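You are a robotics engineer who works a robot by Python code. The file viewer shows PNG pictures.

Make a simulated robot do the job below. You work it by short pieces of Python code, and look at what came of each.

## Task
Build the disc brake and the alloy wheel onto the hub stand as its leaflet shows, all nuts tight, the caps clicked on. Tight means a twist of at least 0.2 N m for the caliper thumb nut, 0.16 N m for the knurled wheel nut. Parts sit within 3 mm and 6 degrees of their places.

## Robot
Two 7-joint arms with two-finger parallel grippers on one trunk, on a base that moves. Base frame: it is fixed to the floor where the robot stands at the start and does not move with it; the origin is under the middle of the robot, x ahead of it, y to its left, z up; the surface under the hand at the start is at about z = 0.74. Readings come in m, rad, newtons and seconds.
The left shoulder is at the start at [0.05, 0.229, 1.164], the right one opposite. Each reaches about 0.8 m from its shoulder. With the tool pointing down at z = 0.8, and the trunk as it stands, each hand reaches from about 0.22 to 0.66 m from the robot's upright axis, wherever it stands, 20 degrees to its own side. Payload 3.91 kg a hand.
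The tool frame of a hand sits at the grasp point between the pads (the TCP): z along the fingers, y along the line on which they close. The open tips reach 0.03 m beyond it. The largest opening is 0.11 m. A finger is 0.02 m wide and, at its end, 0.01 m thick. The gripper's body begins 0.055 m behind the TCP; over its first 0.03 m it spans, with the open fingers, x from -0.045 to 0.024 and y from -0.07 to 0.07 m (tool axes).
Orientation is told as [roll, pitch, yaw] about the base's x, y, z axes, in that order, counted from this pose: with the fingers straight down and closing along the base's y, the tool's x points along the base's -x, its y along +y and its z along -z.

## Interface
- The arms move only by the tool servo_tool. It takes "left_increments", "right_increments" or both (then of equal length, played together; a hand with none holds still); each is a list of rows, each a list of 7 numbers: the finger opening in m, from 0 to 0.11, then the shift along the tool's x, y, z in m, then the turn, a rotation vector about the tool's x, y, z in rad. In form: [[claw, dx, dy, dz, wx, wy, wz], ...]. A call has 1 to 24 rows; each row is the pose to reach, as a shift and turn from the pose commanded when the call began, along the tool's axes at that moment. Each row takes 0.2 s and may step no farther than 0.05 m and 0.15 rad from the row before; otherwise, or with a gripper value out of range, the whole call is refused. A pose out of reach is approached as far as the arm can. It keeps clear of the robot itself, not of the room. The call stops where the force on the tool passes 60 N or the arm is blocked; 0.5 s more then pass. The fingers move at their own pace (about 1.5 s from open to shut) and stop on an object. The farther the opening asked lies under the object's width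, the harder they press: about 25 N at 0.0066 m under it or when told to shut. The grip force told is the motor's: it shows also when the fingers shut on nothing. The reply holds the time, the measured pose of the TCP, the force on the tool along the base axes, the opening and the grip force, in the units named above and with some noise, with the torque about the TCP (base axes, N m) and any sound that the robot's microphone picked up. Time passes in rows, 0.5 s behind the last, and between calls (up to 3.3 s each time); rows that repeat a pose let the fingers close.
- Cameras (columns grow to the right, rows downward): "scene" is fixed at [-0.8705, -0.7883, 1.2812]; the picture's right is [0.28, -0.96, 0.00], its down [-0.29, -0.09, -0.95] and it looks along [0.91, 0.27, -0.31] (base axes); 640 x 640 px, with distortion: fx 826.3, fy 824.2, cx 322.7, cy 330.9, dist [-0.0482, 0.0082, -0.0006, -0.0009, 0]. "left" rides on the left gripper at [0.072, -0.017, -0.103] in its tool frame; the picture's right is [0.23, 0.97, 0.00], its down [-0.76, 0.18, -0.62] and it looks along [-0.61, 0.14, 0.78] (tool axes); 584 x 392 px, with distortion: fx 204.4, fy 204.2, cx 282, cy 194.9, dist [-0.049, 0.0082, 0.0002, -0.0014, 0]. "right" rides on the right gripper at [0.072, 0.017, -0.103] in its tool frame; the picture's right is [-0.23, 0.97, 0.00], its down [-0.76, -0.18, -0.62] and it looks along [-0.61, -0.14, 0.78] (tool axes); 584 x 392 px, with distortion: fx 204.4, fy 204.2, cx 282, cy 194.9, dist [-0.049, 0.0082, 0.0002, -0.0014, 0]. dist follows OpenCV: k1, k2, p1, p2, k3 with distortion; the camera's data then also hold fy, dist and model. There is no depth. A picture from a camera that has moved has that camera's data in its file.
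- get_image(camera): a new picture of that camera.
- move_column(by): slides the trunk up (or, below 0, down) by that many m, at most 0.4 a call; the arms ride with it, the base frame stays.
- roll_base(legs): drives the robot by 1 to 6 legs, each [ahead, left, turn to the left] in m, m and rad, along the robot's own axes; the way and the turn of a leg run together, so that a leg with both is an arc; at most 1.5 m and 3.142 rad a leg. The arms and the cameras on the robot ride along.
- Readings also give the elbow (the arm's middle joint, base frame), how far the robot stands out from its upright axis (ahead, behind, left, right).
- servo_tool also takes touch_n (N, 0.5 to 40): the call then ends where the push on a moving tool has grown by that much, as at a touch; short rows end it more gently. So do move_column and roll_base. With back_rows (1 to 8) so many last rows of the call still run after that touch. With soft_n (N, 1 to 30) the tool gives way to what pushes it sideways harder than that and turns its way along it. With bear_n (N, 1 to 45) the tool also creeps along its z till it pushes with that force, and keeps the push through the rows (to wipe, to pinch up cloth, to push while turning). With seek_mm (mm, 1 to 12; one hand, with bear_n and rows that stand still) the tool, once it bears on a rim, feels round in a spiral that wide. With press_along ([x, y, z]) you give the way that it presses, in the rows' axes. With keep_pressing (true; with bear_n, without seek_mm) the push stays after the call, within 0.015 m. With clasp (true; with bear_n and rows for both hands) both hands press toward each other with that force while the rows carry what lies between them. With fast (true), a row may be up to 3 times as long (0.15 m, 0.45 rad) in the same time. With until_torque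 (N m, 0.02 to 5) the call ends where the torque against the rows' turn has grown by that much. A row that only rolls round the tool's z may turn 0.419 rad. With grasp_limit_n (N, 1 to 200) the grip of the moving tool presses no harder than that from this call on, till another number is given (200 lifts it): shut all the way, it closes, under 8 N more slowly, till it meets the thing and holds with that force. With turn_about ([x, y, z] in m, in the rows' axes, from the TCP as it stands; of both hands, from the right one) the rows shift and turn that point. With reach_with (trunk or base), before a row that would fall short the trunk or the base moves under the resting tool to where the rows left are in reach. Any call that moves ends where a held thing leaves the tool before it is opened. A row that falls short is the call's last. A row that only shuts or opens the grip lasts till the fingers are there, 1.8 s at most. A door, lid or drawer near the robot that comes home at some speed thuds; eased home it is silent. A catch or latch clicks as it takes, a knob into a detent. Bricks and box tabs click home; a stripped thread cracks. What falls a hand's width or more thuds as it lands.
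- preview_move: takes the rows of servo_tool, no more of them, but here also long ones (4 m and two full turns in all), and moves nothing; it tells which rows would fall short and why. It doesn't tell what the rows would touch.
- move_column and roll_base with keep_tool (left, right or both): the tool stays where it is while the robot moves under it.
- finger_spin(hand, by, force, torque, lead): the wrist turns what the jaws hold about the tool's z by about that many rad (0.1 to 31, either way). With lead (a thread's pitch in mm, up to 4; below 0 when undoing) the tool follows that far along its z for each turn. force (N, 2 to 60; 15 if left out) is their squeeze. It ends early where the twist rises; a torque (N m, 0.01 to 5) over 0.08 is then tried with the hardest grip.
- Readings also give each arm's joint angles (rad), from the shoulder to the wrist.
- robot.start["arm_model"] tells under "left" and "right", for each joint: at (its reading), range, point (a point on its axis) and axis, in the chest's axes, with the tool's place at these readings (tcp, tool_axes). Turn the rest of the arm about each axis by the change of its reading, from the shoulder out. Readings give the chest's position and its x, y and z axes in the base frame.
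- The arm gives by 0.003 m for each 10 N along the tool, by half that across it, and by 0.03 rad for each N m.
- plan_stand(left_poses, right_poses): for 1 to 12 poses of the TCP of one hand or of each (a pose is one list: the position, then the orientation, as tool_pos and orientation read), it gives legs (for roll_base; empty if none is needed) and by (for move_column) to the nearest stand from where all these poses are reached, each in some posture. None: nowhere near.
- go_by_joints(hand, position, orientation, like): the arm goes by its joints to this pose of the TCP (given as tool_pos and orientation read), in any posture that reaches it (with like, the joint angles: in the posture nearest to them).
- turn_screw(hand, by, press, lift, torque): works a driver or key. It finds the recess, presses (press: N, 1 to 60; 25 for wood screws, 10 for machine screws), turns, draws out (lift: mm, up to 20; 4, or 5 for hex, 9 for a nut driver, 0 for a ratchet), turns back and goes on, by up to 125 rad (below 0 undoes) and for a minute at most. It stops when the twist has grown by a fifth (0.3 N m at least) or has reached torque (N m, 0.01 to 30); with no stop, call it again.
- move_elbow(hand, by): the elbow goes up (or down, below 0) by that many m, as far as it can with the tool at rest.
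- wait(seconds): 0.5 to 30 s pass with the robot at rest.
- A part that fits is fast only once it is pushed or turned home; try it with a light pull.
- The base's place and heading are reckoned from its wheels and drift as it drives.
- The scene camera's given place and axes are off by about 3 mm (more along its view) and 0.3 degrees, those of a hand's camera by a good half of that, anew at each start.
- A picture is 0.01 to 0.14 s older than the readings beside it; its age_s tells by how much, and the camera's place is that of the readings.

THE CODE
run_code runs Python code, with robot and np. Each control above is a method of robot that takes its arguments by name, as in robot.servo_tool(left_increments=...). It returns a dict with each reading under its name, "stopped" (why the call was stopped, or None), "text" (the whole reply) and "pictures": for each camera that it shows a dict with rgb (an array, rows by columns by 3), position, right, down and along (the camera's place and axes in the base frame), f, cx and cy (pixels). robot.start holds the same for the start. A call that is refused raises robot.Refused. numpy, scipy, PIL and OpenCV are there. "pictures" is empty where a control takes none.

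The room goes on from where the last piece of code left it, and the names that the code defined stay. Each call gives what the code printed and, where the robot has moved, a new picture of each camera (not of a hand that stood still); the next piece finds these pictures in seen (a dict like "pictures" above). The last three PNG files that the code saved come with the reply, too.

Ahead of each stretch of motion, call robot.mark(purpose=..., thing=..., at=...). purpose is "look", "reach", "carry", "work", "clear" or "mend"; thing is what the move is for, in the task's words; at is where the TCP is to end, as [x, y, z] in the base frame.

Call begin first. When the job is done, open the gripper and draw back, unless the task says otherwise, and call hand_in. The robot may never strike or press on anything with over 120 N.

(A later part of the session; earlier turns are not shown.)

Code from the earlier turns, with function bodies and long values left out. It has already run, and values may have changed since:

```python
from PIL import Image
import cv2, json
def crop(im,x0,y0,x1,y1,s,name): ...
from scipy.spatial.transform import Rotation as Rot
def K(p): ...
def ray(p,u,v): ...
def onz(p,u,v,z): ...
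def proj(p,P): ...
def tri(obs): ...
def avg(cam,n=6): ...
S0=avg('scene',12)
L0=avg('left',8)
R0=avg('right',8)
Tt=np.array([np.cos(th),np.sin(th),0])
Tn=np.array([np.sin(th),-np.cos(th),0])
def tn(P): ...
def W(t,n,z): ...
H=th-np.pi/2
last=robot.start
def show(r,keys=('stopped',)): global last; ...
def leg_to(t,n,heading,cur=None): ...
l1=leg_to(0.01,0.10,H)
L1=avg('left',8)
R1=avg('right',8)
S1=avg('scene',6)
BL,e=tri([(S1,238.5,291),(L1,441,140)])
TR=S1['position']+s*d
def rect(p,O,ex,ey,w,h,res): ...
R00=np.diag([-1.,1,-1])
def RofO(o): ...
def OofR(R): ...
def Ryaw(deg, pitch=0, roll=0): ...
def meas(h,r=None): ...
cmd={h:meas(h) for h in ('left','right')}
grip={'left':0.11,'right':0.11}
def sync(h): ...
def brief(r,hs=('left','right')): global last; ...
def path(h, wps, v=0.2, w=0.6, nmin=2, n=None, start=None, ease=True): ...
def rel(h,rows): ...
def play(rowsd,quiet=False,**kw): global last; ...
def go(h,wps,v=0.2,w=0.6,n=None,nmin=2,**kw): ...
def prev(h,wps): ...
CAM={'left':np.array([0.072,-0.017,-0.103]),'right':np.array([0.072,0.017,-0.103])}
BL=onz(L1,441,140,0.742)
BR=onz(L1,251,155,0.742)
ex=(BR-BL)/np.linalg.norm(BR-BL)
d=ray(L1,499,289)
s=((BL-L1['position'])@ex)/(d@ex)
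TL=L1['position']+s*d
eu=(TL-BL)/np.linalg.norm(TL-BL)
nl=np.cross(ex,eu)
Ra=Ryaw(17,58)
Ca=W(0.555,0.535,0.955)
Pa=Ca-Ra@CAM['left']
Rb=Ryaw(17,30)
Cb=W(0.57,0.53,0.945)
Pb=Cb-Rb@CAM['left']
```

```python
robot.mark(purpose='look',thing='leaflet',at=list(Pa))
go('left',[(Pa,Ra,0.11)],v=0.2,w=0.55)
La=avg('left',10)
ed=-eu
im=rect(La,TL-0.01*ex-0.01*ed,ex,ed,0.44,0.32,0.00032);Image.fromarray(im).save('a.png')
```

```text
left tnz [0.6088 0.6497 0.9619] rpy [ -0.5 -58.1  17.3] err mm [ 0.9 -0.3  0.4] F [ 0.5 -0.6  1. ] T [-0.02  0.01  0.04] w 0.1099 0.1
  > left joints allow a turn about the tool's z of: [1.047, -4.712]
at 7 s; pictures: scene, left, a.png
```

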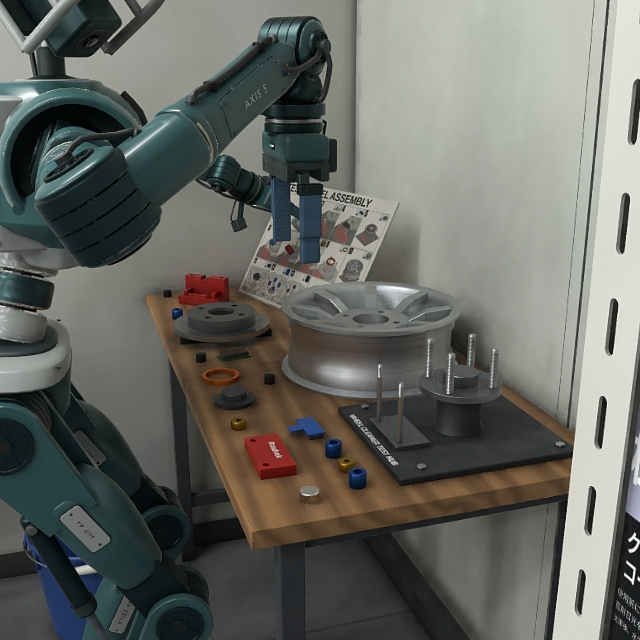

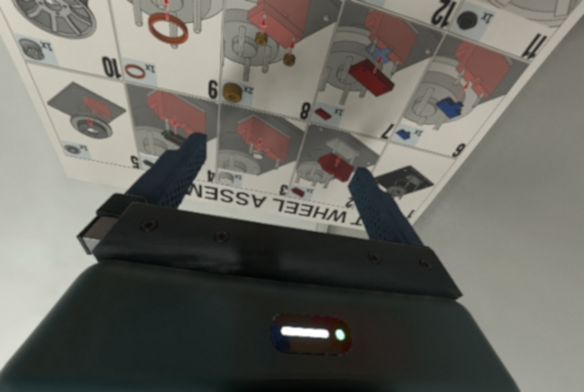

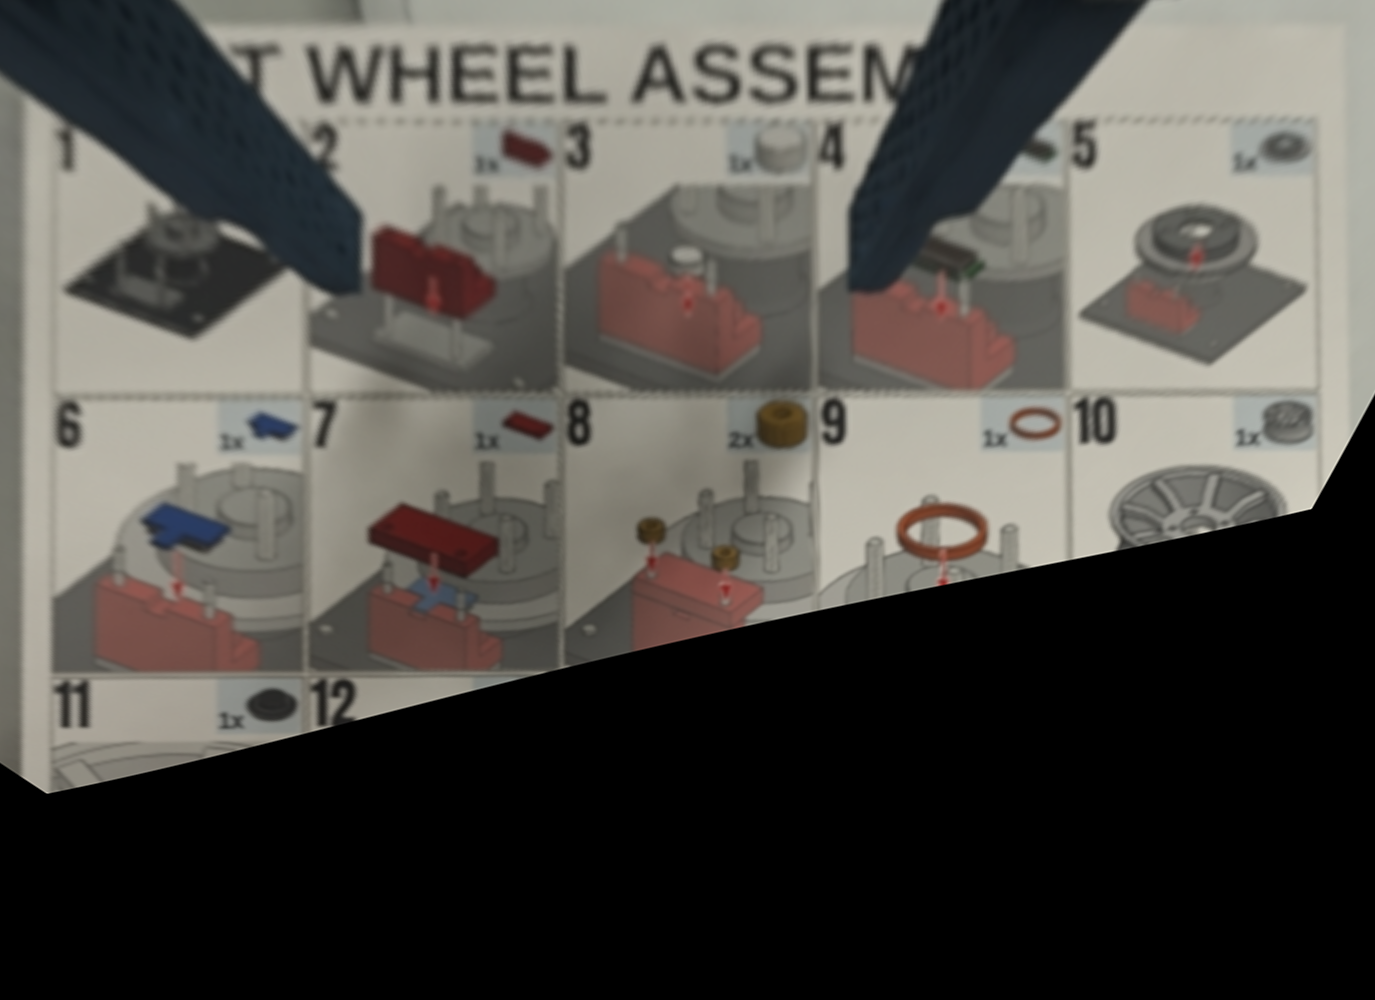

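```python
Rb=Ryaw(22,22);Cb=W(0.57,0.52,0.935);Pb=Cb-Rb@CAM['left']
print(tn(Pb),[(Pb+Rb@np.array([0,y,0.03])-BL)@nl for y in(-.065,.065)])
robot.mark(purpose='look',thing='leaflet',at=list(Pb))
go('left',[(Pb,Rb,0.11)],v=0.2,w=0.55)
Lb=avg('left',10)
im=rect(Lb,TL-0.01*ex+0.1*ed,ex,ed,0.44,0.21,0.00030);Image.fromarray(im).save('a.png')
```

```text
[0.6252 0.6113 0.8665] [np.float64(0.036920546292536605), np.float64(0.044253002583520426)]
left tnz [0.6262 0.6116 0.8671] rpy [ -0.1 -22.1  21.9] err mm [0.9 0.3 0.6] F [0.9 1.3 0. ] T [0.02 0.01 0.01] w 0.1099 0.0
  > left joints allow a turn about the tool's z of: [0.524, -5.411]
at 9 s; pictures: scene, left, a.png
```

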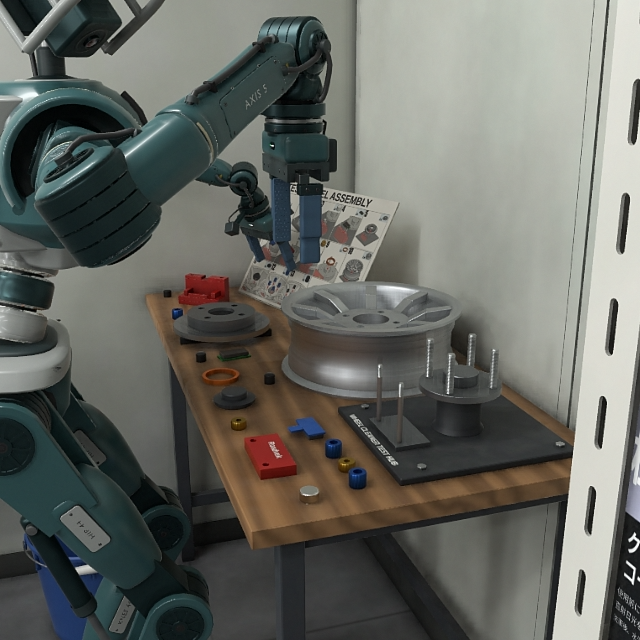

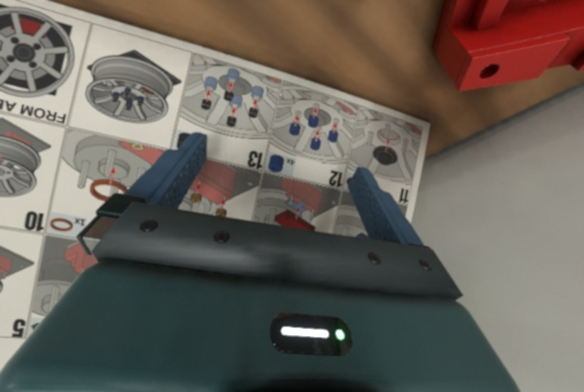

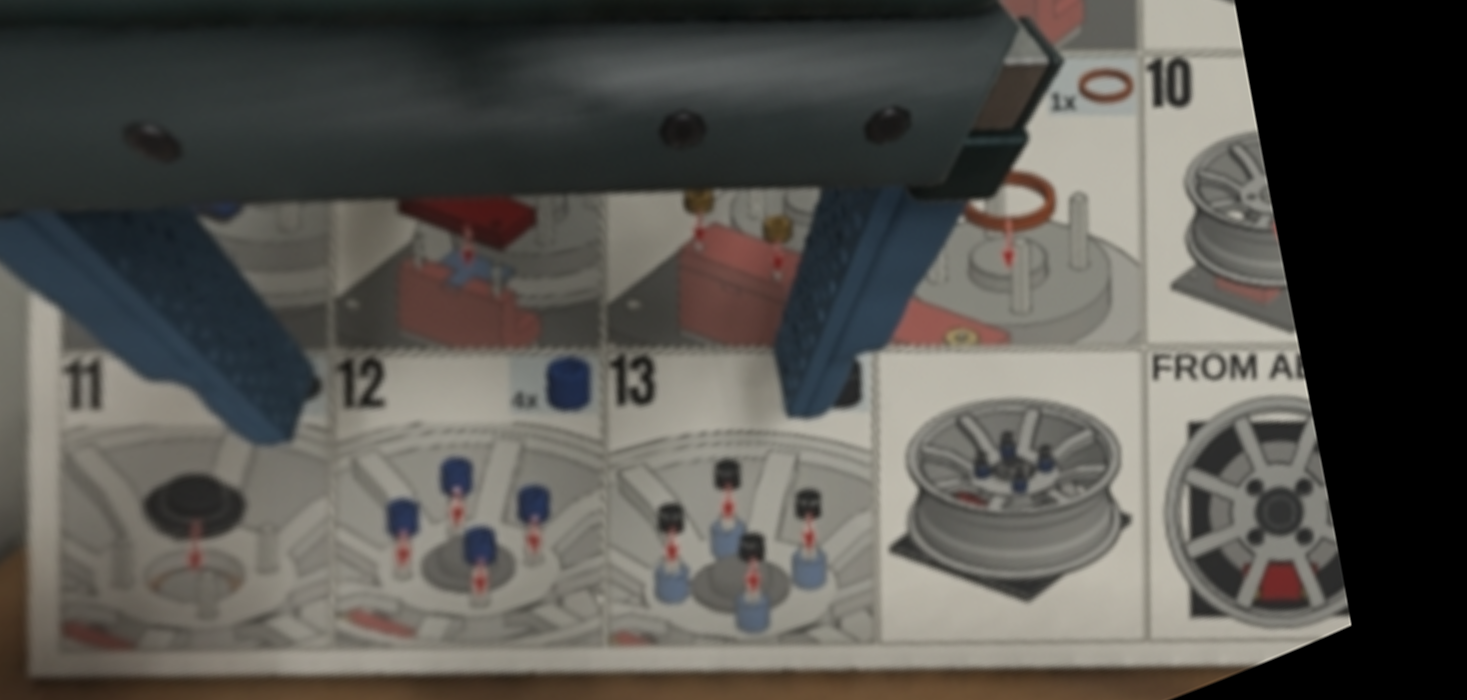

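```python
def zoom(p,x0,y0,x1,y1,s,name,pts=None,grid=10,gain=1.0,lines=None):
    im=np.asarray(p['rgb'] if isinstance(p,dict) else p)
    M=np.array([[s,0,-x0*s],[0,s,-y0*s]],float)
    o=cv2.warpAffine(im,M,(int((x1-x0)*s),int((y1-y0)*s)),flags=cv2.INTER_CUBIC)
    if gain!=1: o=(255*(o/255.)**(1/gain)).clip(0,255).astype(np.uint8)
    o=np.ascontiguousarray(o)
    if grid:
        for x in range(int(np.ceil(x0/grid))*grid,int(x1),grid):
            cv2.line(o,(int((x-x0)*s),0),(int((x-x0)*s),6),(255,255,0),1);cv2.putText(o,str(x),(int((x-x0)*s)-10,17),0,0.35,(255,255,0),1)
        for y in range(int(np.ceil(y0/grid))*grid,int(y1),grid):
            cv2.line(o,(0,int((y-y0)*s)),(6,int((y-y0)*s)),(255,255,0),1);cv2.putText(o,str(y),(8,int((y-y0)*s)+4),0,0.35,(255,255,0),1)
    if pts is not None:
        for u,v in proj(p,np.array(pts)): cv2.circle(o,(int(round((u-x0)*s)),int(round((v-y0)*s))),2,(0,255,0),-1)
    for ln in (lines or []):
        uv=(proj(p,np.array(ln))-[x0,y0])*s
        cv2.polylines(o,[np.round(uv*16).astype(np.int32)],False,(0,255,0),1,cv2.LINE_AA,4)
    if name: Image.fromarray(o).save(name)
    return o
zoom(L1,405,40,525,130,10,'a.png',gain=1.3)
zoom(Lb,424,0,584,110,7,'b.png',gain=1.3)
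zoom(S1,170,265,240,315,15,'c.png',gain=1.3)
print(last['left_joint angles'],tn(np.array(last['left_elbow'])))
```

```text
[0.911, 1.389, -1.187, 1.562, -1.922, 0.984, -2.487] [0.6304 0.2595 1.1239]
at 9 s; pictures: a.png, b.png, c.png
```

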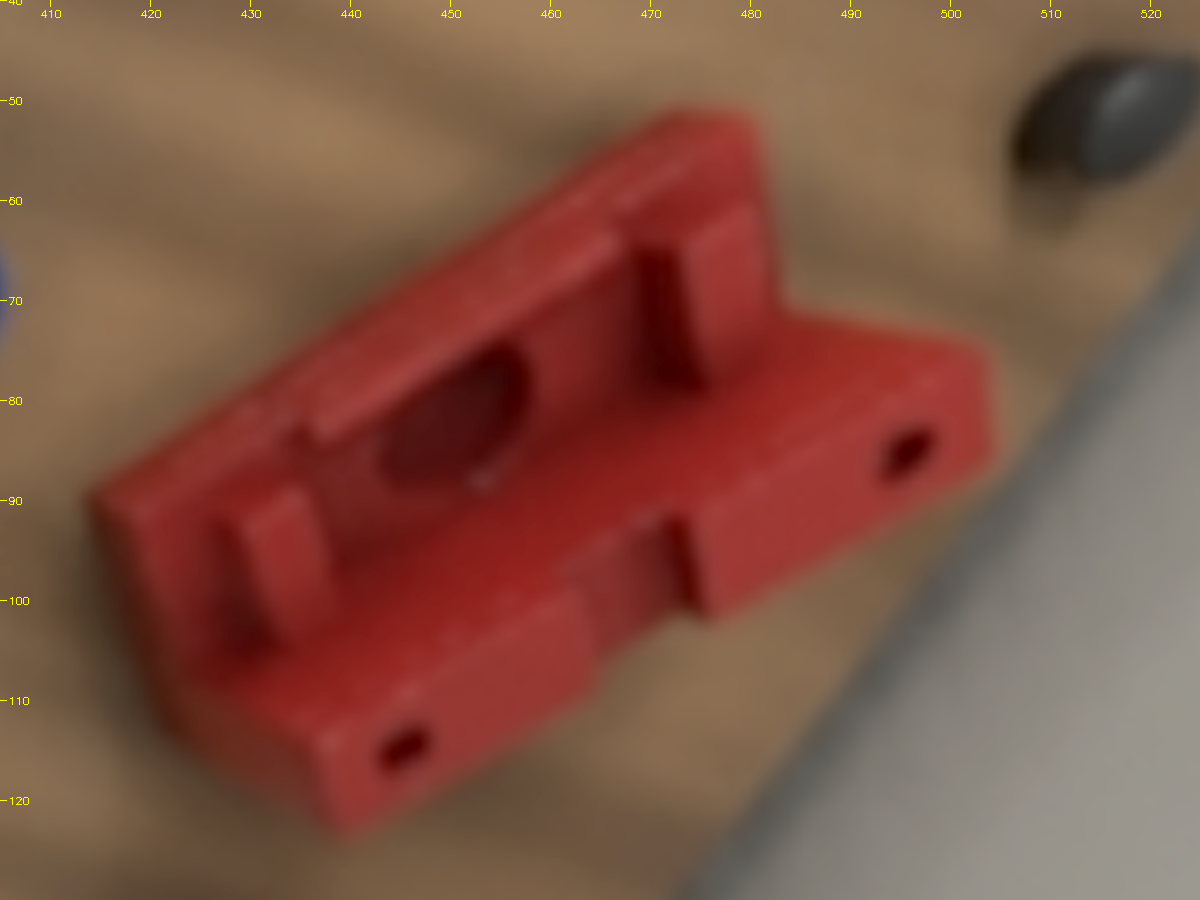

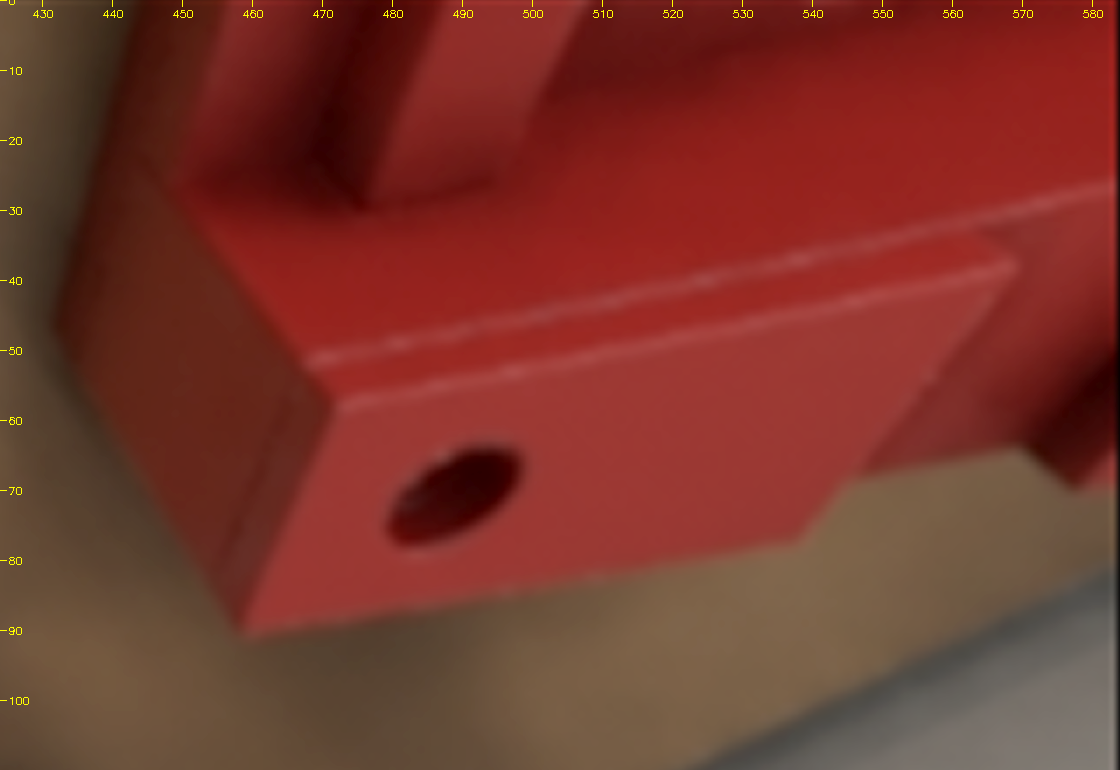

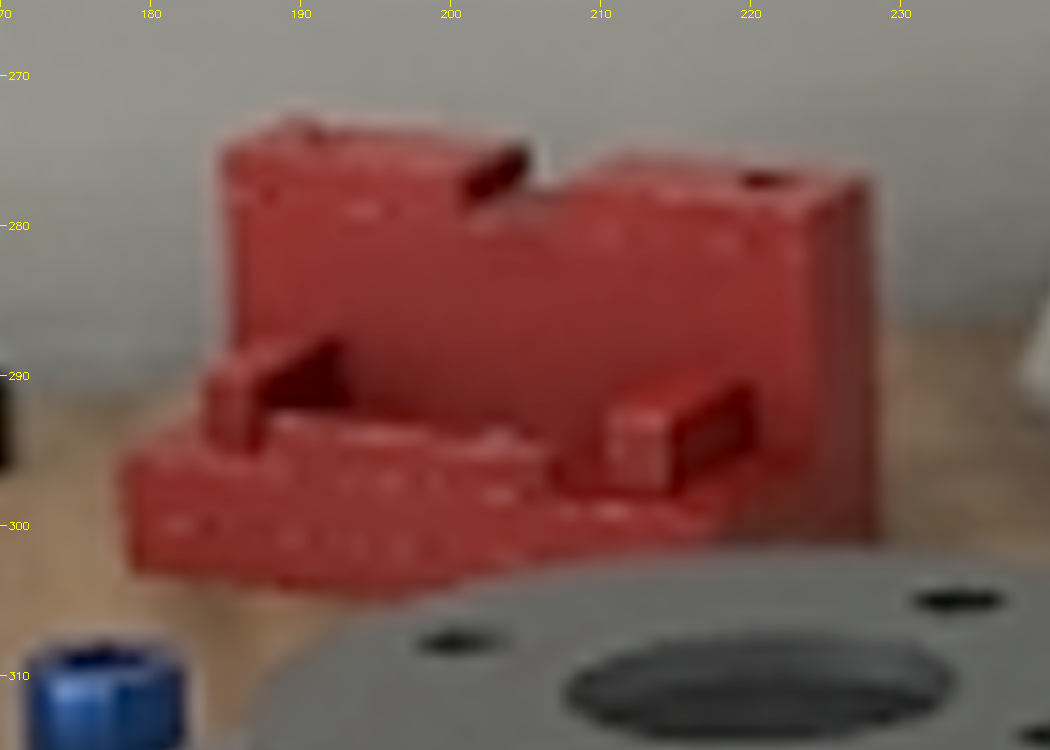

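```python
h1,e=tri([(L1,445.4,114.9),(Lb,488.8,70.8)]);print('hole1',tn(h1),e)
for n,a,b in [('topback',(439.2,124),(458.3,91)),('topfront',(436.2,113.3),(472,57.8)),('botback',(421.8,112.8),(431.3,47)),('notchfront',(462.5,99),(569.5,37.3)),('ribroot',(433.5,105),(476.5,29.5)),('shelfroot',(424,108),(449,26.5))]:
    P,e=tri([(L1,*a),(Lb,*b)]);print(n,tn(P),e)
z=h1[2]
h2=onz(L1,495.7,85.3,z);print(tn(h2),np.linalg.norm(h2-h1))
for u,v in [(503.5,74.5),(505,86.5),(475.5,103),(473,91)]:print(tn(onz(L1,u,v,z)))
for u,v in [(413.5,89.5),(472.5,51)]:print('bot',tn(onz(L1,u,v,0.74)))
for u,v in [(417.5,91.5),(480,51.5)]:print('shelf',tn(onz(L1,u,v,0.764)))
print('pins',tri([(S0,379.5,364.5),(R0,183,105.5)])[0]-tri([(S0,401,383),(R0,137,71)])[0])
AM=robot.start['arm_model']
def fk(h,q):
    m=AM[h];R=np.eye(3);t=np.zeros(3);pts=[];axs=[]
    for i in range(7):
        a=np.array(m['axis'][i]);a=a/np.linalg.norm(a);p=np.array(m['point'][i])
        pts.append(R@p+t);axs.append(R@a)
        Ri=Rot.from_rotvec(a*(q[i]-m['at'][i])).as_matrix();t=R@(p-Ri@p)+t;R=R@Ri
    return R@np.array(m['tcp'])+t,R@np.array(m['tool_axes']).T,np.array(pts),np.array(axs)
def chest(r=None):
    r=r or last;return np.array(r['chest position']),np.array(r['chest axes'])
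c,A=chest();P,R,_,_=fk('left',last['left_joint angles']);print(c+A.T@P,c+A@P,last['left_tool_pos'])
```

```text
hole1 [0.7014 0.5082 0.7999] [array([-0.1, -0.1]), array([0. , 0.3])]
topback [0.7001 0.5249 0.8017] [array([0. , 0.1]), array([ 0.1, -0.2])]
topfront [0.6898 0.511  0.7929] [array([0.3, 0.3]), array([-0.2, -1.1])]
botback [0.7105 0.5252 0.7265] [array([-0.2,  0. ]), array([0.4, 0.1])]
notchfront [0.7108 0.4779 0.8014] [array([-0.1, -0.1]), array([0. , 0.6])]
ribroot [0.6921 0.5016 0.7703] [array([0.1, 0. ]), array([-0. , -0.2])]
shelfroot [0.6793 0.5113 0.7673] [array([-0.3,  0. ]), array([0.7, 0.3])]
[0.7518 0.4459 0.7999] 0.0801085290066855
[0.7512 0.4299 0.7999]
[0.7688 0.4433 0.7999]
[0.7398 0.4776 0.7999]
[0.7208 0.4629 0.7999]
bot [0.6584 0.4892 0.74  ]
bot [0.7243 0.408  0.74  ]
shelf [0.6526 0.4892 0.764 ]
shelf [0.7185 0.4089 0.764 ]
pins [0.0641 0.0447 0.0007]
[ 0.8609 -0.1561  0.8673] [-0.019   0.6211  0.8673] [0.8614, -0.1554, 0.8671]
at 9 s; pictures: none, as the robot has not moved
```

```python
def chest(r=None):
    r=r or last;return np.array(r['chest position']),np.array(r['chest axes']).T
def dirn(deg): a=np.radians(deg);return np.sin(a)*Tt+np.cos(a)*Tn
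def yawof(v): return np.degrees(np.arctan2(v@Tt,v@Tn))
Z=np.array([0,0,1.])
cc=(h1+h2)/2+0.002*dirn(-129);cc[2]=0.865
print(yawof(h2-h1),tn(cc))
wp=[(W(0.66,0.54,0.875),Ryaw(65,8),0.045),(cc,Ryaw(141),0.045)]
prev('left',wp+[(cc-0.065*Z,Ryaw(141),0.045)])
robot.mark(purpose='reach',thing='inner caliper half',at=list(cc-0.063*Z))
go('left',wp,v=0.2,w=0.6)
Lc=avg('left',8)
zoom(Lc,150,0,430,230,4.5,'a.png',pts=[h1,h2],gain=1.3)
```

```text
141.04243688156393 [0.725  0.4758 0.865 ]
every row is in reach
left tnz [0.7255 0.4768 0.8659] rpy [ -0.1  -0.1 141.2] err mm [0.5 1.1 0.9] F [-0.4  0.7  0.3] T [ 0.01 -0.02  0.  ] w 0.0446 0.1
  > left joints allow a turn about the tool's z of: [2.094, -3.84]
at 13 s; pictures: scene, left, a.png
```

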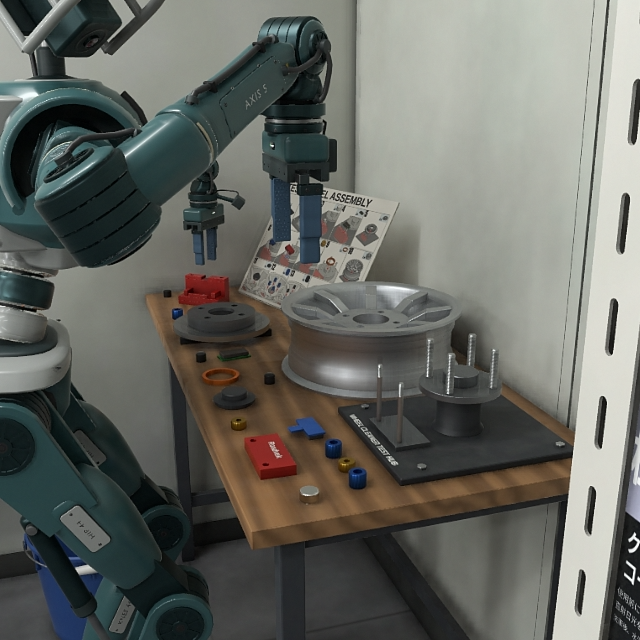

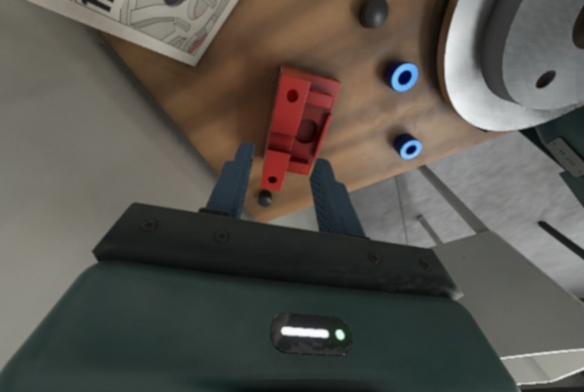

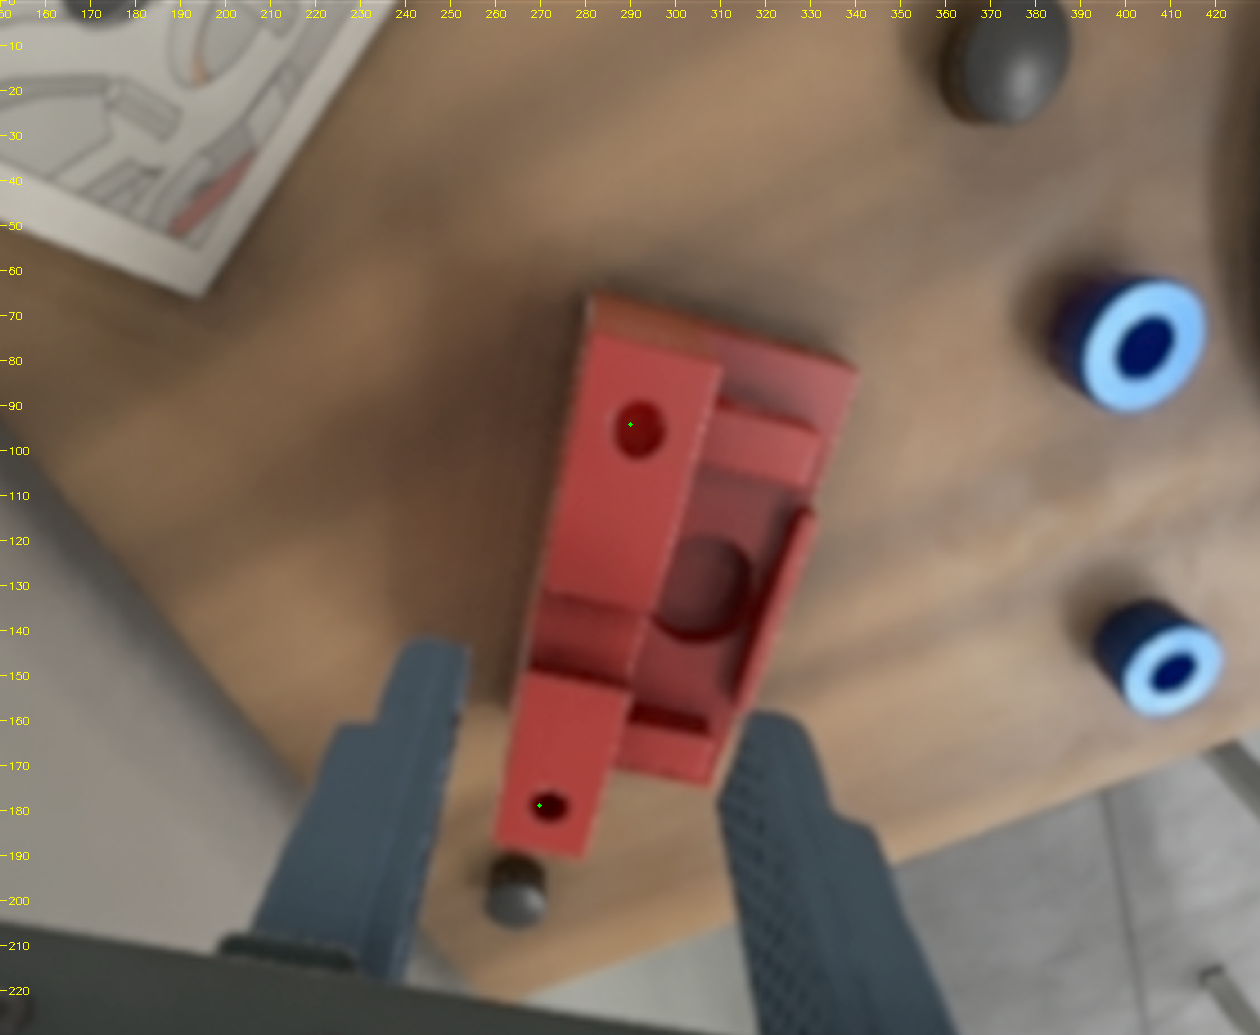

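```python
from scipy.optimize import least_squares
from scipy import ndimage as ndi
def blob(p,u,v,r=8,ch=None,sign=-1,frac=0.5,ret=False):
    im=np.asarray(p['rgb']).astype(float); g=im.mean(2) if ch is None else im@np.array(ch,float)
    s=8;M=np.array([[s,0,-(u-r)*s],[0,s,-(v-r)*s]],float)
    o=cv2.warpAffine(g.astype(np.float32),M,(2*r*s+1,2*r*s+1),flags=cv2.INTER_CUBIC,borderMode=cv2.BORDER_REPLICATE)*sign
    c=o[r*s-6:r*s+7,r*s-6:r*s+7].mean();Y,X=np.mgrid[:o.shape[0],:o.shape[1]];rr=np.hypot(X-r*s,Y-r*s)
    bg=np.median(o[(rr>0.85*r*s)&(rr<r*s)]);m=(o>bg+frac*(c-bg))&(rr<r*s)
    lab,_=ndi.label(m);m=ndi.binary_fill_holes(lab==lab[r*s,r*s])
    uv=(u-r+X[m].mean()/s,v-r+Y[m].mean()/s)
    return (uv,np.sqrt(m.sum()/np.pi)/s) if ret else uv
def axes(p): return np.array([p['right'],p['down'],p['along']]).T
# nominal camera axes in tool frame
def camR(h):
    p=robot.start['pictures'][h];P,R=meas(h,robot.start);A=R.T@axes(p);U,_,Vt=np.linalg.svd(A);return U@Vt,R.T@(p['position']-P)
CR={h:camR(h) for h in ('left','right')};print(CR)
views={};obs=[];priors={}
def addv(name,p,cam,stand): views[name]=(p,cam,stand)
mount={'left':np.zeros(6),'right':np.zeros(6),'scene':np.zeros(6)};stands={0:np.zeros(3)};standxy={0:np.zeros(2)};PT={}
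def fixcam(p,cam,m=None):
    m=mount[cam] if m is None else m
    A=axes(p);U,_,Vt=np.linalg.svd(A);A=U@Vt;q=dict(p);A2=A@Rot.from_rotvec(m[3:]).as_matrix()
    q['position']=p['position']+A@m[:3];q['right'],q['down'],q['along']=A2.T;return q
def sxf(st,s=None):
    s=stands[st] if s is None else s;R=Rot.from_rotvec([0,0,s[2]]).as_matrix();c=np.append(standxy[st],0)
    return R,c-R@c+np.array([s[0],s[1],0])
def toW(p,st,s=None):
    R,t=sxf(st,s);q=dict(p);q['position']=R@p['position']+t
    for k in('right','down','along'):q[k]=R@p[k]
    return q
def V(name):
    p,cam,st=views[name];q=fixcam(p,cam);return q if cam=='scene' else toW(q,st)
def pj(p,P):
    P=P-p['position'];z=P@p['along'];x=P@p['right']/z;y=P@p['down']/z;k1,k2,p1,p2,k3=p['dist'];r2=x*x+y*y;f=1+k1*r2+k2*r2*r2
    return np.stack([p['f']*(x*f+2*p1*x*y+p2*(r2+2*x*x))+p['cx'],p['fy']*(y*f+p1*(r2+2*y*y)+2*p2*x*y)+p['cy']],-1)
def BA(verbose=True):
    names=sorted(set(o[0] for o in obs));sts=[s for s in stands if s!=0];vn=[v for v in views if any(o[1]==v for o in obs)]
    for n in names:
        if n not in PT:
            oo=[(V(o[1]),o[2],o[3]) for o in obs if o[0]==n]
            PT[n]=tri(oo)[0] if len(oo)>1 else onz(*oo[0],0.78)
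    x0=np.concatenate([mount['left'],mount['right'],mount['scene']]+[stands[s] for s in sts]+[np.zeros(6*len(vn))]+[PT[n] for n in names])
    iv=18+3*len(sts);ip=iv+6*len(vn);idx={n:i for i,n in enumerate(names)}
    byv={v:(np.array([idx[o[0]] for o in obs if o[1]==v]),np.array([o[2:4] for o in obs if o[1]==v],float),np.array([o[4] if len(o)>4 else 0.4 for o in obs if o[1]==v])) for v in vn}
    def f(x,det=False):
        m=dict(left=x[:6],right=x[6:12],scene=x[12:18]);S={0:np.zeros(3)};S.update({s:x[18+3*i:21+3*i] for i,s in enumerate(sts)});Pp=x[ip:].reshape(-1,3)
        res=[x[:12]/np.tile([.0012]*3+[.0022]*3,2),x[12:18]/np.array([.002,.002,.005,.004,.004,.004]),x[18:iv]/np.tile([.03,.03,.03],len(sts)),x[iv:ip]/np.tile([.0003]*3+[.0007]*3,len(vn))];D={}
        for i,v in enumerate(vn):
            p,cam,st=views[v];q=fixcam(p,cam,m[cam]+(x[iv+6*i:iv+6*i+6] if cam!='scene' else 0));q=q if cam=='scene' else toW(q,st,S[st])
            I,uv,sg=byv[v];e=pj(q,Pp[I])-uv;D[v]=[(names[a],np.round(b,1).tolist()) for a,b in zip(I,e) if np.abs(b).max()>0.7];res.append((e/sg[:,None]).ravel())
        for fn in priors.values(): res.append(np.atleast_1d(fn(lambda n:Pp[idx[n]])))
        return D if det else np.concatenate(res)
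    s=least_squares(f,x0,loss='soft_l1',f_scale=2,x_scale=0.001,max_nfev=40);x=s.x
    mount.update(left=x[:6],right=x[6:12],scene=x[12:18])
    for i,t in enumerate(sts):stands[t]=x[18+3*i:21+3*i]
    for n in names:PT[n]=x[ip+3*idx[n]:ip+3*idx[n]+3]
    if verbose:
        print('cost',round(s.cost,1),{k:np.round(v*1000,1).tolist() for k,v in mount.items()},{k:np.round(v*1000,1).tolist() for k,v in stands.items()})
        print({k:v for k,v in f(x,True).items() if v})
for n,p,c,s in [('S0',S0,'scene',0),('R0',R0,'right',0),('L0',L0,'left',0),('L1',L1,'left',1),('R1',R1,'right',1),('Lb',Lb,'left',1),('Lc',Lc,'left',1)]: addv(n,p,c,s)
stands[1]=np.zeros(3);standxy[1]=np.array(last['robot x, y, heading'][:2])
zoom(S0,340,290,510,440,7,'a.png',gain=1.2);zoom(R0,70,10,320,240,5,'b.png',gain=1.2);zoom(S0,165,295,285,345,10,'c.png',gain=1.2)
```

```text
{'left': (array([[ 0.228 , -0.7605, -0.608 ],
       [ 0.9737,  0.1786,  0.1417],
       [ 0.0008, -0.6243,  0.7812]]), array([ 0.074 , -0.0183, -0.1026])), 'right': (array([[-0.2299, -0.7609, -0.6067],
       [ 0.9732, -0.1798, -0.1432],
       [-0.0002, -0.6234,  0.7819]]), array([ 0.0732,  0.0165, -0.1034]))}
at 13 s; pictures: a.png, b.png, c.png
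```

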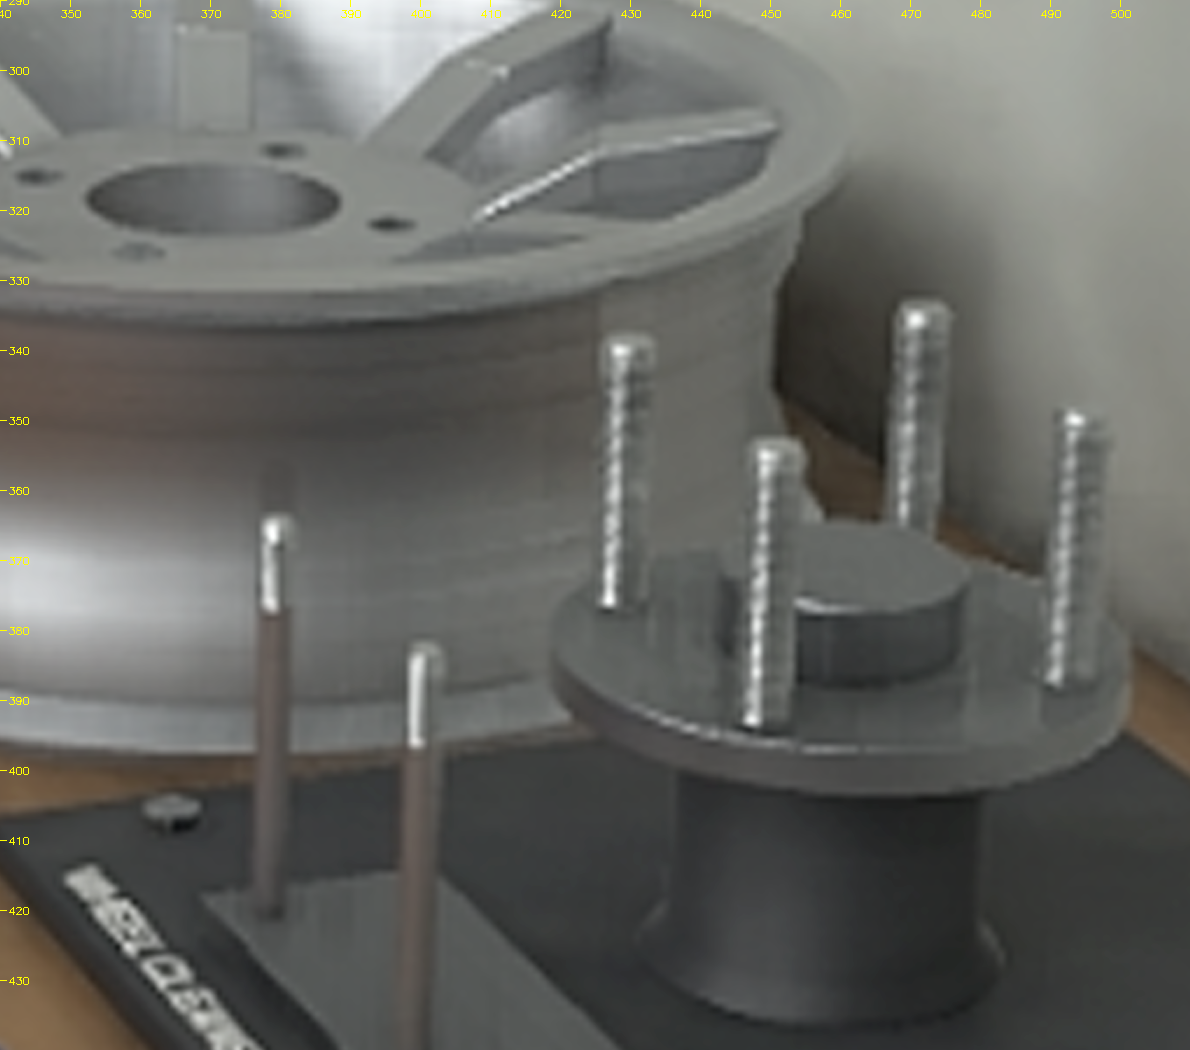

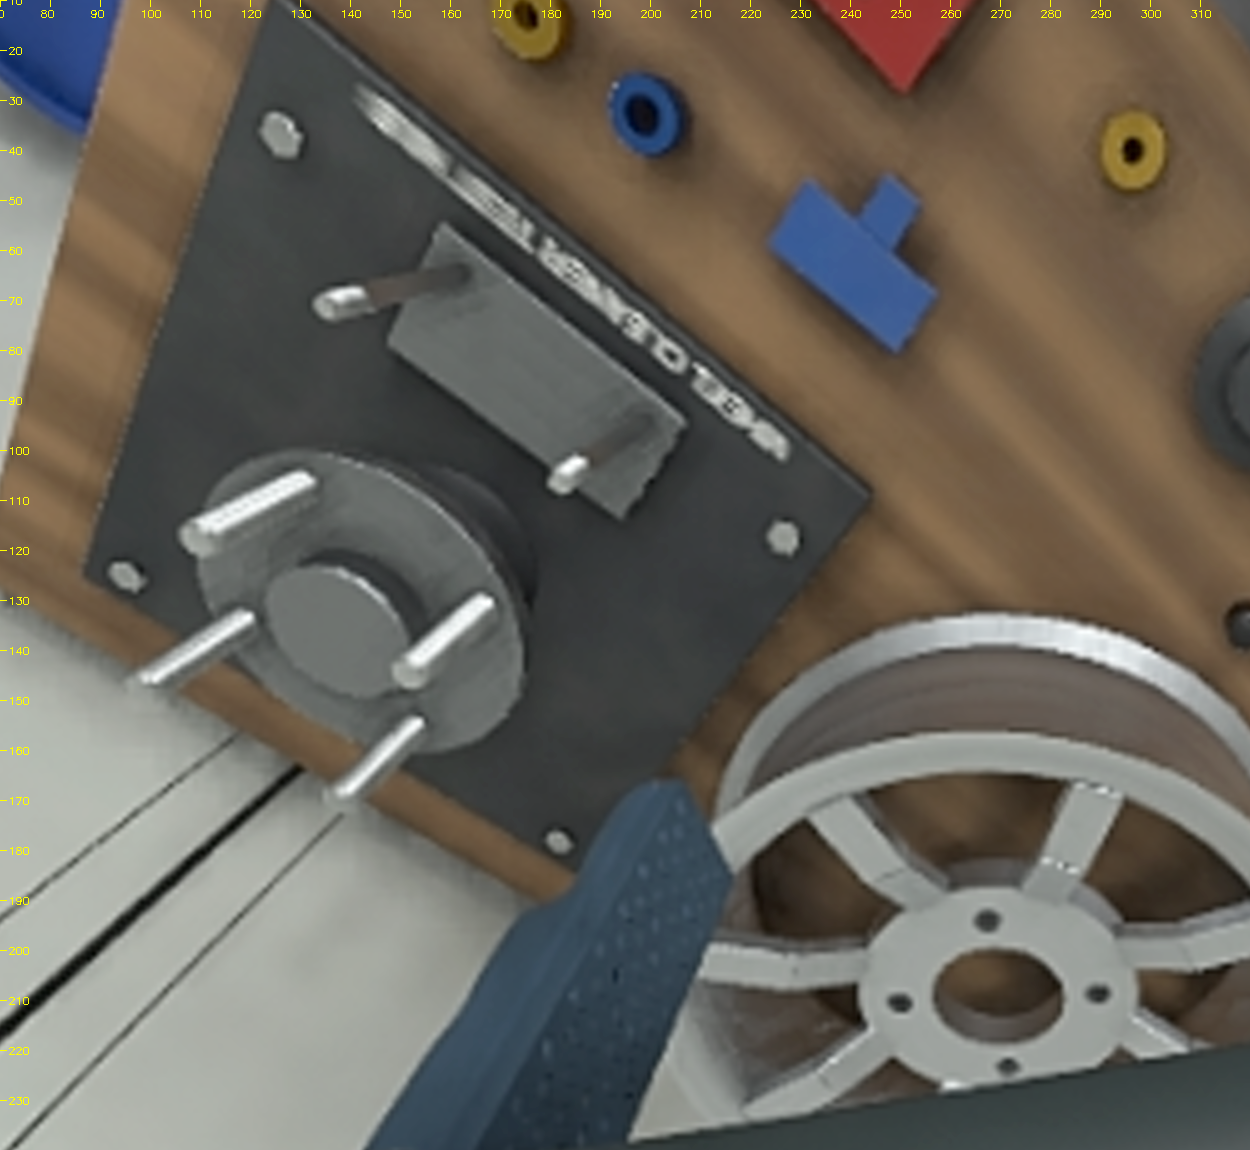

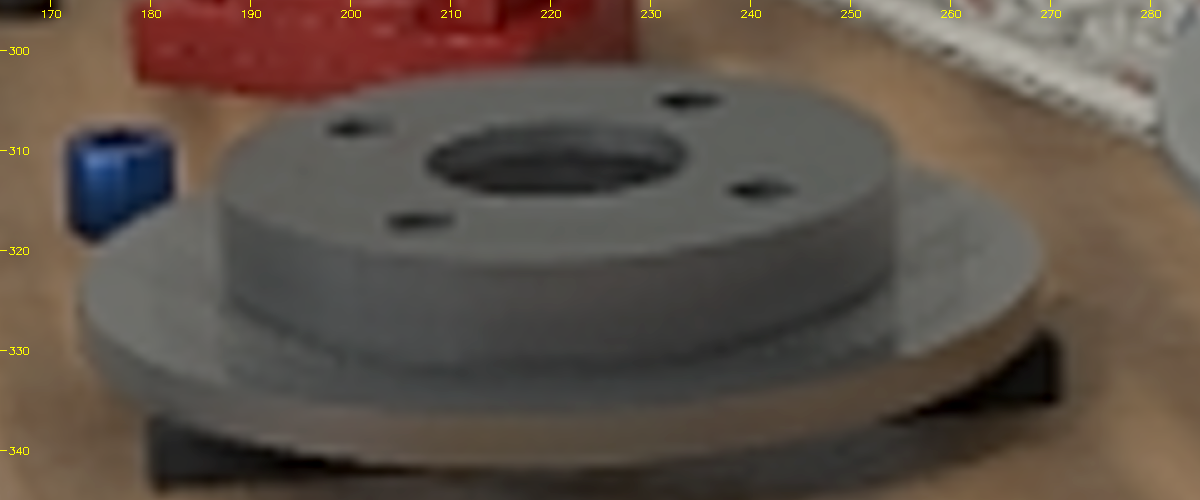

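```python
def ob(n,v,u,vv,sg=0.4,r=None,**k):
    if r: u,vv=blob(views[v][0],u,vv,r,**k)
    obs[:]=[o for o in obs if not(o[0]==n and o[1]==v)];obs.append((n,v,float(u),float(vv),sg))
def auto(n,v,r,sg=0.3,**k):
    u,vv=pj(V(v),PT[n]);ob(n,v,u,vv,sg,r,**k);print(n,v,np.round([u,vv],1),np.round(obs[-1][2:4],1))
RED=[1,0,0]
ob('ch1','L1',445.4,114.9,.3,5,ch=RED);ob('ch1','Lb',488.8,70.8,.4);ob('ch1','Lc',292,95.4,.3,10,ch=RED);ob('ch1','S0',221,277,.6)
ob('ch2','L1',495.7,85.3,.3,5,ch=RED);ob('ch2','Lc',272.1,179.2,.3,7,ch=RED)
ob('ctb1','L1',439.2,124,.6);ob('ctb1','Lb',458.3,91,.6);ob('ctb1','Lc',281,74,.8)
ob('ctf1','L1',436.2,113.3,.8);ob('ctf1','Lb',472,57.8,.6);ob('ctf1','Lc',310.3,81.3,.6)
ob('ctb2','L1',505,86.5,.7);ob('ctb2','Lc',259.8,187.3,.6);ob('ctf2','L1',504,74.3,.7);ob('ctf2','Lc',279.5,190.2,.6)
ob('bA','Lc',404.4,77.2,.3,11,ch=[0,0,1]);ob('bA','L1',398.5,71.5,.4,6,ch=[0,0,1])
ob('bB','Lc',410.6,149.4,.3,8,ch=[0,0,1]);ob('bB','L1',428,14.3,.4,7,ch=[0,0,1]);ob('bB','S0',177,308.6,.6)
ob('lBL','Lc',194.5,66,.7);ob('lBL','L1',442,139.7,.7);ob('lBL','Lb',429.5,121.5,1)
for n,a,b,c in [('d1',(315.5,10),(207,317),(52,148.7)),('d2',(363,24.5),(200.7,307.8),(82.7,175.5)),('d3',(344.3,77.7),(233.9,305),(62.3,185)),('d4',(302,66.7),(241.2,313.9),(31,160))]:
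    ob(n,'L1',*a,.3,8);ob(n,'S0',*b,.4);ob(n,'L0',*c,.4,6)
for n,a,b,c in [('w1',(359.8,325.7),(267.5,194),(500.3,160.7)),('w2',(345.2,315.1),(289.7,208.6),(535.2,153.2)),('w3',(380.2,311.3),(271.5,223.1),(521.5,179.2)),('w4',(395.8,321.8),(250,210.3),(489.6,185.7))]:
    ob(n,'S0',*a,.4);ob(n,'R0',*b,.3,5);ob(n,'R1',*c,.3,6)
ob('g1','S0',238.5,420.3,.5);ob('g1','R0',296.5,40,.3,5,ch=RED);ob('g1','R1',426,36,.3,5,ch=RED)
ob('g2','R0',175.2,13.3,.3,5,ch=RED);ob('g2','R1',333.7,118.7,.3,4,ch=RED);ob('g2','S0',346.5,461,.6)
ob('bC','R0',198.7,33.3,.4,6,ch=[0,0,1]);ob('bC','R1',355.5,113,.4,5,ch=[0,0,1]);ob('bC','S0',333.5,442,.6)
ob('bolt1','S0',364.6,405.3,.5);ob('bolt1','R0',226.5,117.6,.5);ob('bolt1','R1',407.6,140,.5)
ob('bolt2','S0',421.8,466,.5);ob('bolt2','R0',125.8,37,.5);ob('bolt2','R1',316.6,159.2,.5)
ob('bolt3','S0',560.2,443.7,.5);ob('bolt3','R0',94.8,125.6,.5)
ob('p1','S0',379.9,364.6,.6);ob('p1','R0',182,106.2,.6);ob('p2','S0',400.9,382.8,.6);ob('p2','R0',135.5,71.6,.6)
for n,a,b in [('s1',(429.8,339.3),(151.6,144.5)),('s2',(451,354),(109,117.8)),('s3',(494.3,349.5),(98,146.5)),('s4',(471.8,334.2),(137.5,169.8))]: ob(n,'S0',*a,.6);ob(n,'R0',*b,.7)
ob('hub','S0',461,370.8,.6);ob('hub','R0',137.5,136,.6)
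BA()
def lst(pre=''):
    for n in sorted(PT):
        if n.startswith(pre):print(n,tn(PT[n]))
lst()
for n in ['w1','w2','w3','w4']:print(n,pj(V('L1'),PT[n]))
for n in ['d1','d2','d3','d4']:print(n,pj(V('Lc'),PT[n]))
```

```text
cost 12.9 {'left': [-0.6, -0.4, -0.9, -1.5, 0.6, -1.1], 'right': [-0.2, 0.7, -0.5, 0.5, 0.5, 0.7], 'scene': [-1.1, 1.3, -1.4, -3.9, 2.1, 1.3]} {0: [0.0, 0.0, 0.0], 1: [2.0, -1.8, -13.8]}
{'L1': [('ctf1', [0.3, 0.8]), ('lBL', [-0.6, -1.0])], 'Lb': [('lBL', [0.9, 0.6])]}
bA [0.5988 0.4792 0.7595]
bB [0.6012 0.3994 0.76  ]
bC [-0.1449  0.5111  0.7601]
bolt1 [-0.0232  0.6056  0.7555]
bolt2 [-0.2432  0.6056  0.7549]
bolt3 [-0.2427  0.8256  0.7547]
ch1 [0.6963 0.5184 0.7997]
ch2 [0.7466 0.4571 0.8005]
ctb1 [0.6972 0.5354 0.7992]
ctb2 [0.7618 0.4548 0.8022]
ctf1 [0.6799 0.5216 0.7993]
ctf2 [0.7466 0.4407 0.7998]
d1 [0.4312 0.4362 0.787 ]
d2 [0.5019 0.4361 0.7868]
d3 [0.502  0.5071 0.7869]
d4 [0.431  0.507  0.7872]
g1 [-0.0091  0.4016  0.7516]
g2 [-0.1915  0.5147  0.7517]
hub [-0.1338  0.7155  0.8413]
lBL [0.7721 0.5726 0.7413]
p1 [-0.0927  0.6016  0.8501]
p2 [-0.1721  0.6016  0.8508]
s1 [-0.0976  0.6797  0.8835]
s2 [-0.1685  0.6798  0.8842]
s3 [-0.1693  0.7489  0.8835]
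s4 [-0.098   0.7498  0.8842]
w1 [0.1462 0.6592 0.8327]
w2 [0.2174 0.6574 0.8322]
w3 [0.2185 0.7274 0.8328]
w4 [0.148  0.7296 0.8328]
w1 [116.0283 133.3231]
w2 [159.0384 139.9418]
w3 [164.9861 173.9821]
w4 [127.1086 168.5024]
d1 [680.5724  26.1106]
d2 [544.6125  81.0208]
d3 [583.623 -38.379]
d4 [ 950.6142 -256.2605]
at 13 s; pictures: none, as the robot has not moved
```

```python
cur=1
def w2o(P,R=None):
    A,t=sxf(cur);return A.T@(P-t) if R is None else (A.T@(P-t),A.T@R)
def o2w(P,R=None):
    A,t=sxf(cur);return A@P+t if R is None else (A@P+t,A@R)
def here(h): return o2w(*meas(h))
def cw(h): return o2w(*cmd[h])
def wo(wps): return [w2o(np.array(P,float),R)+(g,) for P,R,g in wps]
def go(h,wps,v=0.2,w=0.6,n=None,nmin=2,hold=0,**kw):
    rows=path(h,wo(wps),v,w,n=n,nmin=nmin);return play({h:rows+[rows[-1]]*hold},**kw)
def prev(h,wps):
    r=robot.preview_move(**{h+'_increments':rel(h,wo(wps))});print(r['text'])
def brief(r,hs=('left','right')):
    global last
    last=r
    for h in hs:
        P,R=here(h);o=np.degrees(OofR(R));o[2]=(o[2]-np.degrees(H)+180)%360-180
        print(h,'tnz',tn(P),'rpy',np.round(o,1),'err mm',np.round(tn(meas(h)[0]-cmd[h][0])*1000,1),'F',np.round(tn(np.array(r[h+'_force'])),1),'T',np.round(tn(np.array(r[h+'_torque'])),2),'w',r[h+'_grip_width'],r[h+'_gripper_force'])
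    known=set(robot.start.keys())
    for ln in r['text'].split('\n'):
        if ln.split(':')[0] not in known: print('  >',ln)
    if r['stopped']: print('STOPPED',r['stopped'])
def mark(p,t,P): robot.mark(purpose=p,thing=t,at=[float(x) for x in w2o(np.array(P,float))])
def jaw(h,g,n=1,**kw): return play({h:[(cmd[h][0],cmd[h][1],g)]*n},**kw)
print([ (PT[k]-(PT['ch1']+PT['ch2'])/2)@dirn(-129.4) for k in('ctb1','ctb2','ctf1','ctf2')],yawof(PT['ch2']-PT['ch1']))
yw=yawof(PT['ch2']-PT['ch1'])
g=(PT['ch1']+PT['ch2'])/2+0.0005*dirn(yw+90);g[2]=0.803
Rg=Ryaw(yw)
mark('reach','inner caliper half',g)
go('left',[(g+0.035*Z,Rg,0.045),(g,Rg,0.045)],v=0.08,hold=1)
Ld=avg('left',5)
jaw('left',0.0,grasp_limit_n=40)
Le=avg('left',8)
a=zoom(Ld,200,0,400,230,3.2,None,pts=None,gain=1.3);b=zoom(Le,200,0,400,230,3.2,None,gain=1.3);Image.fromarray(np.hstack([a,b])).save('a.png')
```

```text
[np.float64(-0.011540253239640539), np.float64(-0.010278850517669825), np.float64(0.010594865278627508), np.float64(0.010374278590832552)] 140.65141643885076
left tnz [0.7214 0.4872 0.8034] rpy [ -0.1   0.4 140.8] err mm [ 0.4 -0.3  0.4] F [ 0.2 -0.5  0. ] T [-0.03  0.02  0.01] w 0.0446 0.1
  > left joints allow a turn about the tool's z of: [1.92, -3.84]
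left tnz [0.7215 0.4873 0.8037] rpy [ -0.1   0.4 140.8] err mm [ 0.4 -0.1  0.7] F [0.2 0.2 0.4] T [-0.01  0.03  0.  ] w 0.0221 24.9
  > left_mean force: [-0.16, 0.09, 0.06]
  > right_mean force: [0.02, 0.14, -0.22]
  > left joints allow a turn about the tool's z of: [1.92, -3.84]
at 15 s; pictures: scene, left, a.png
```

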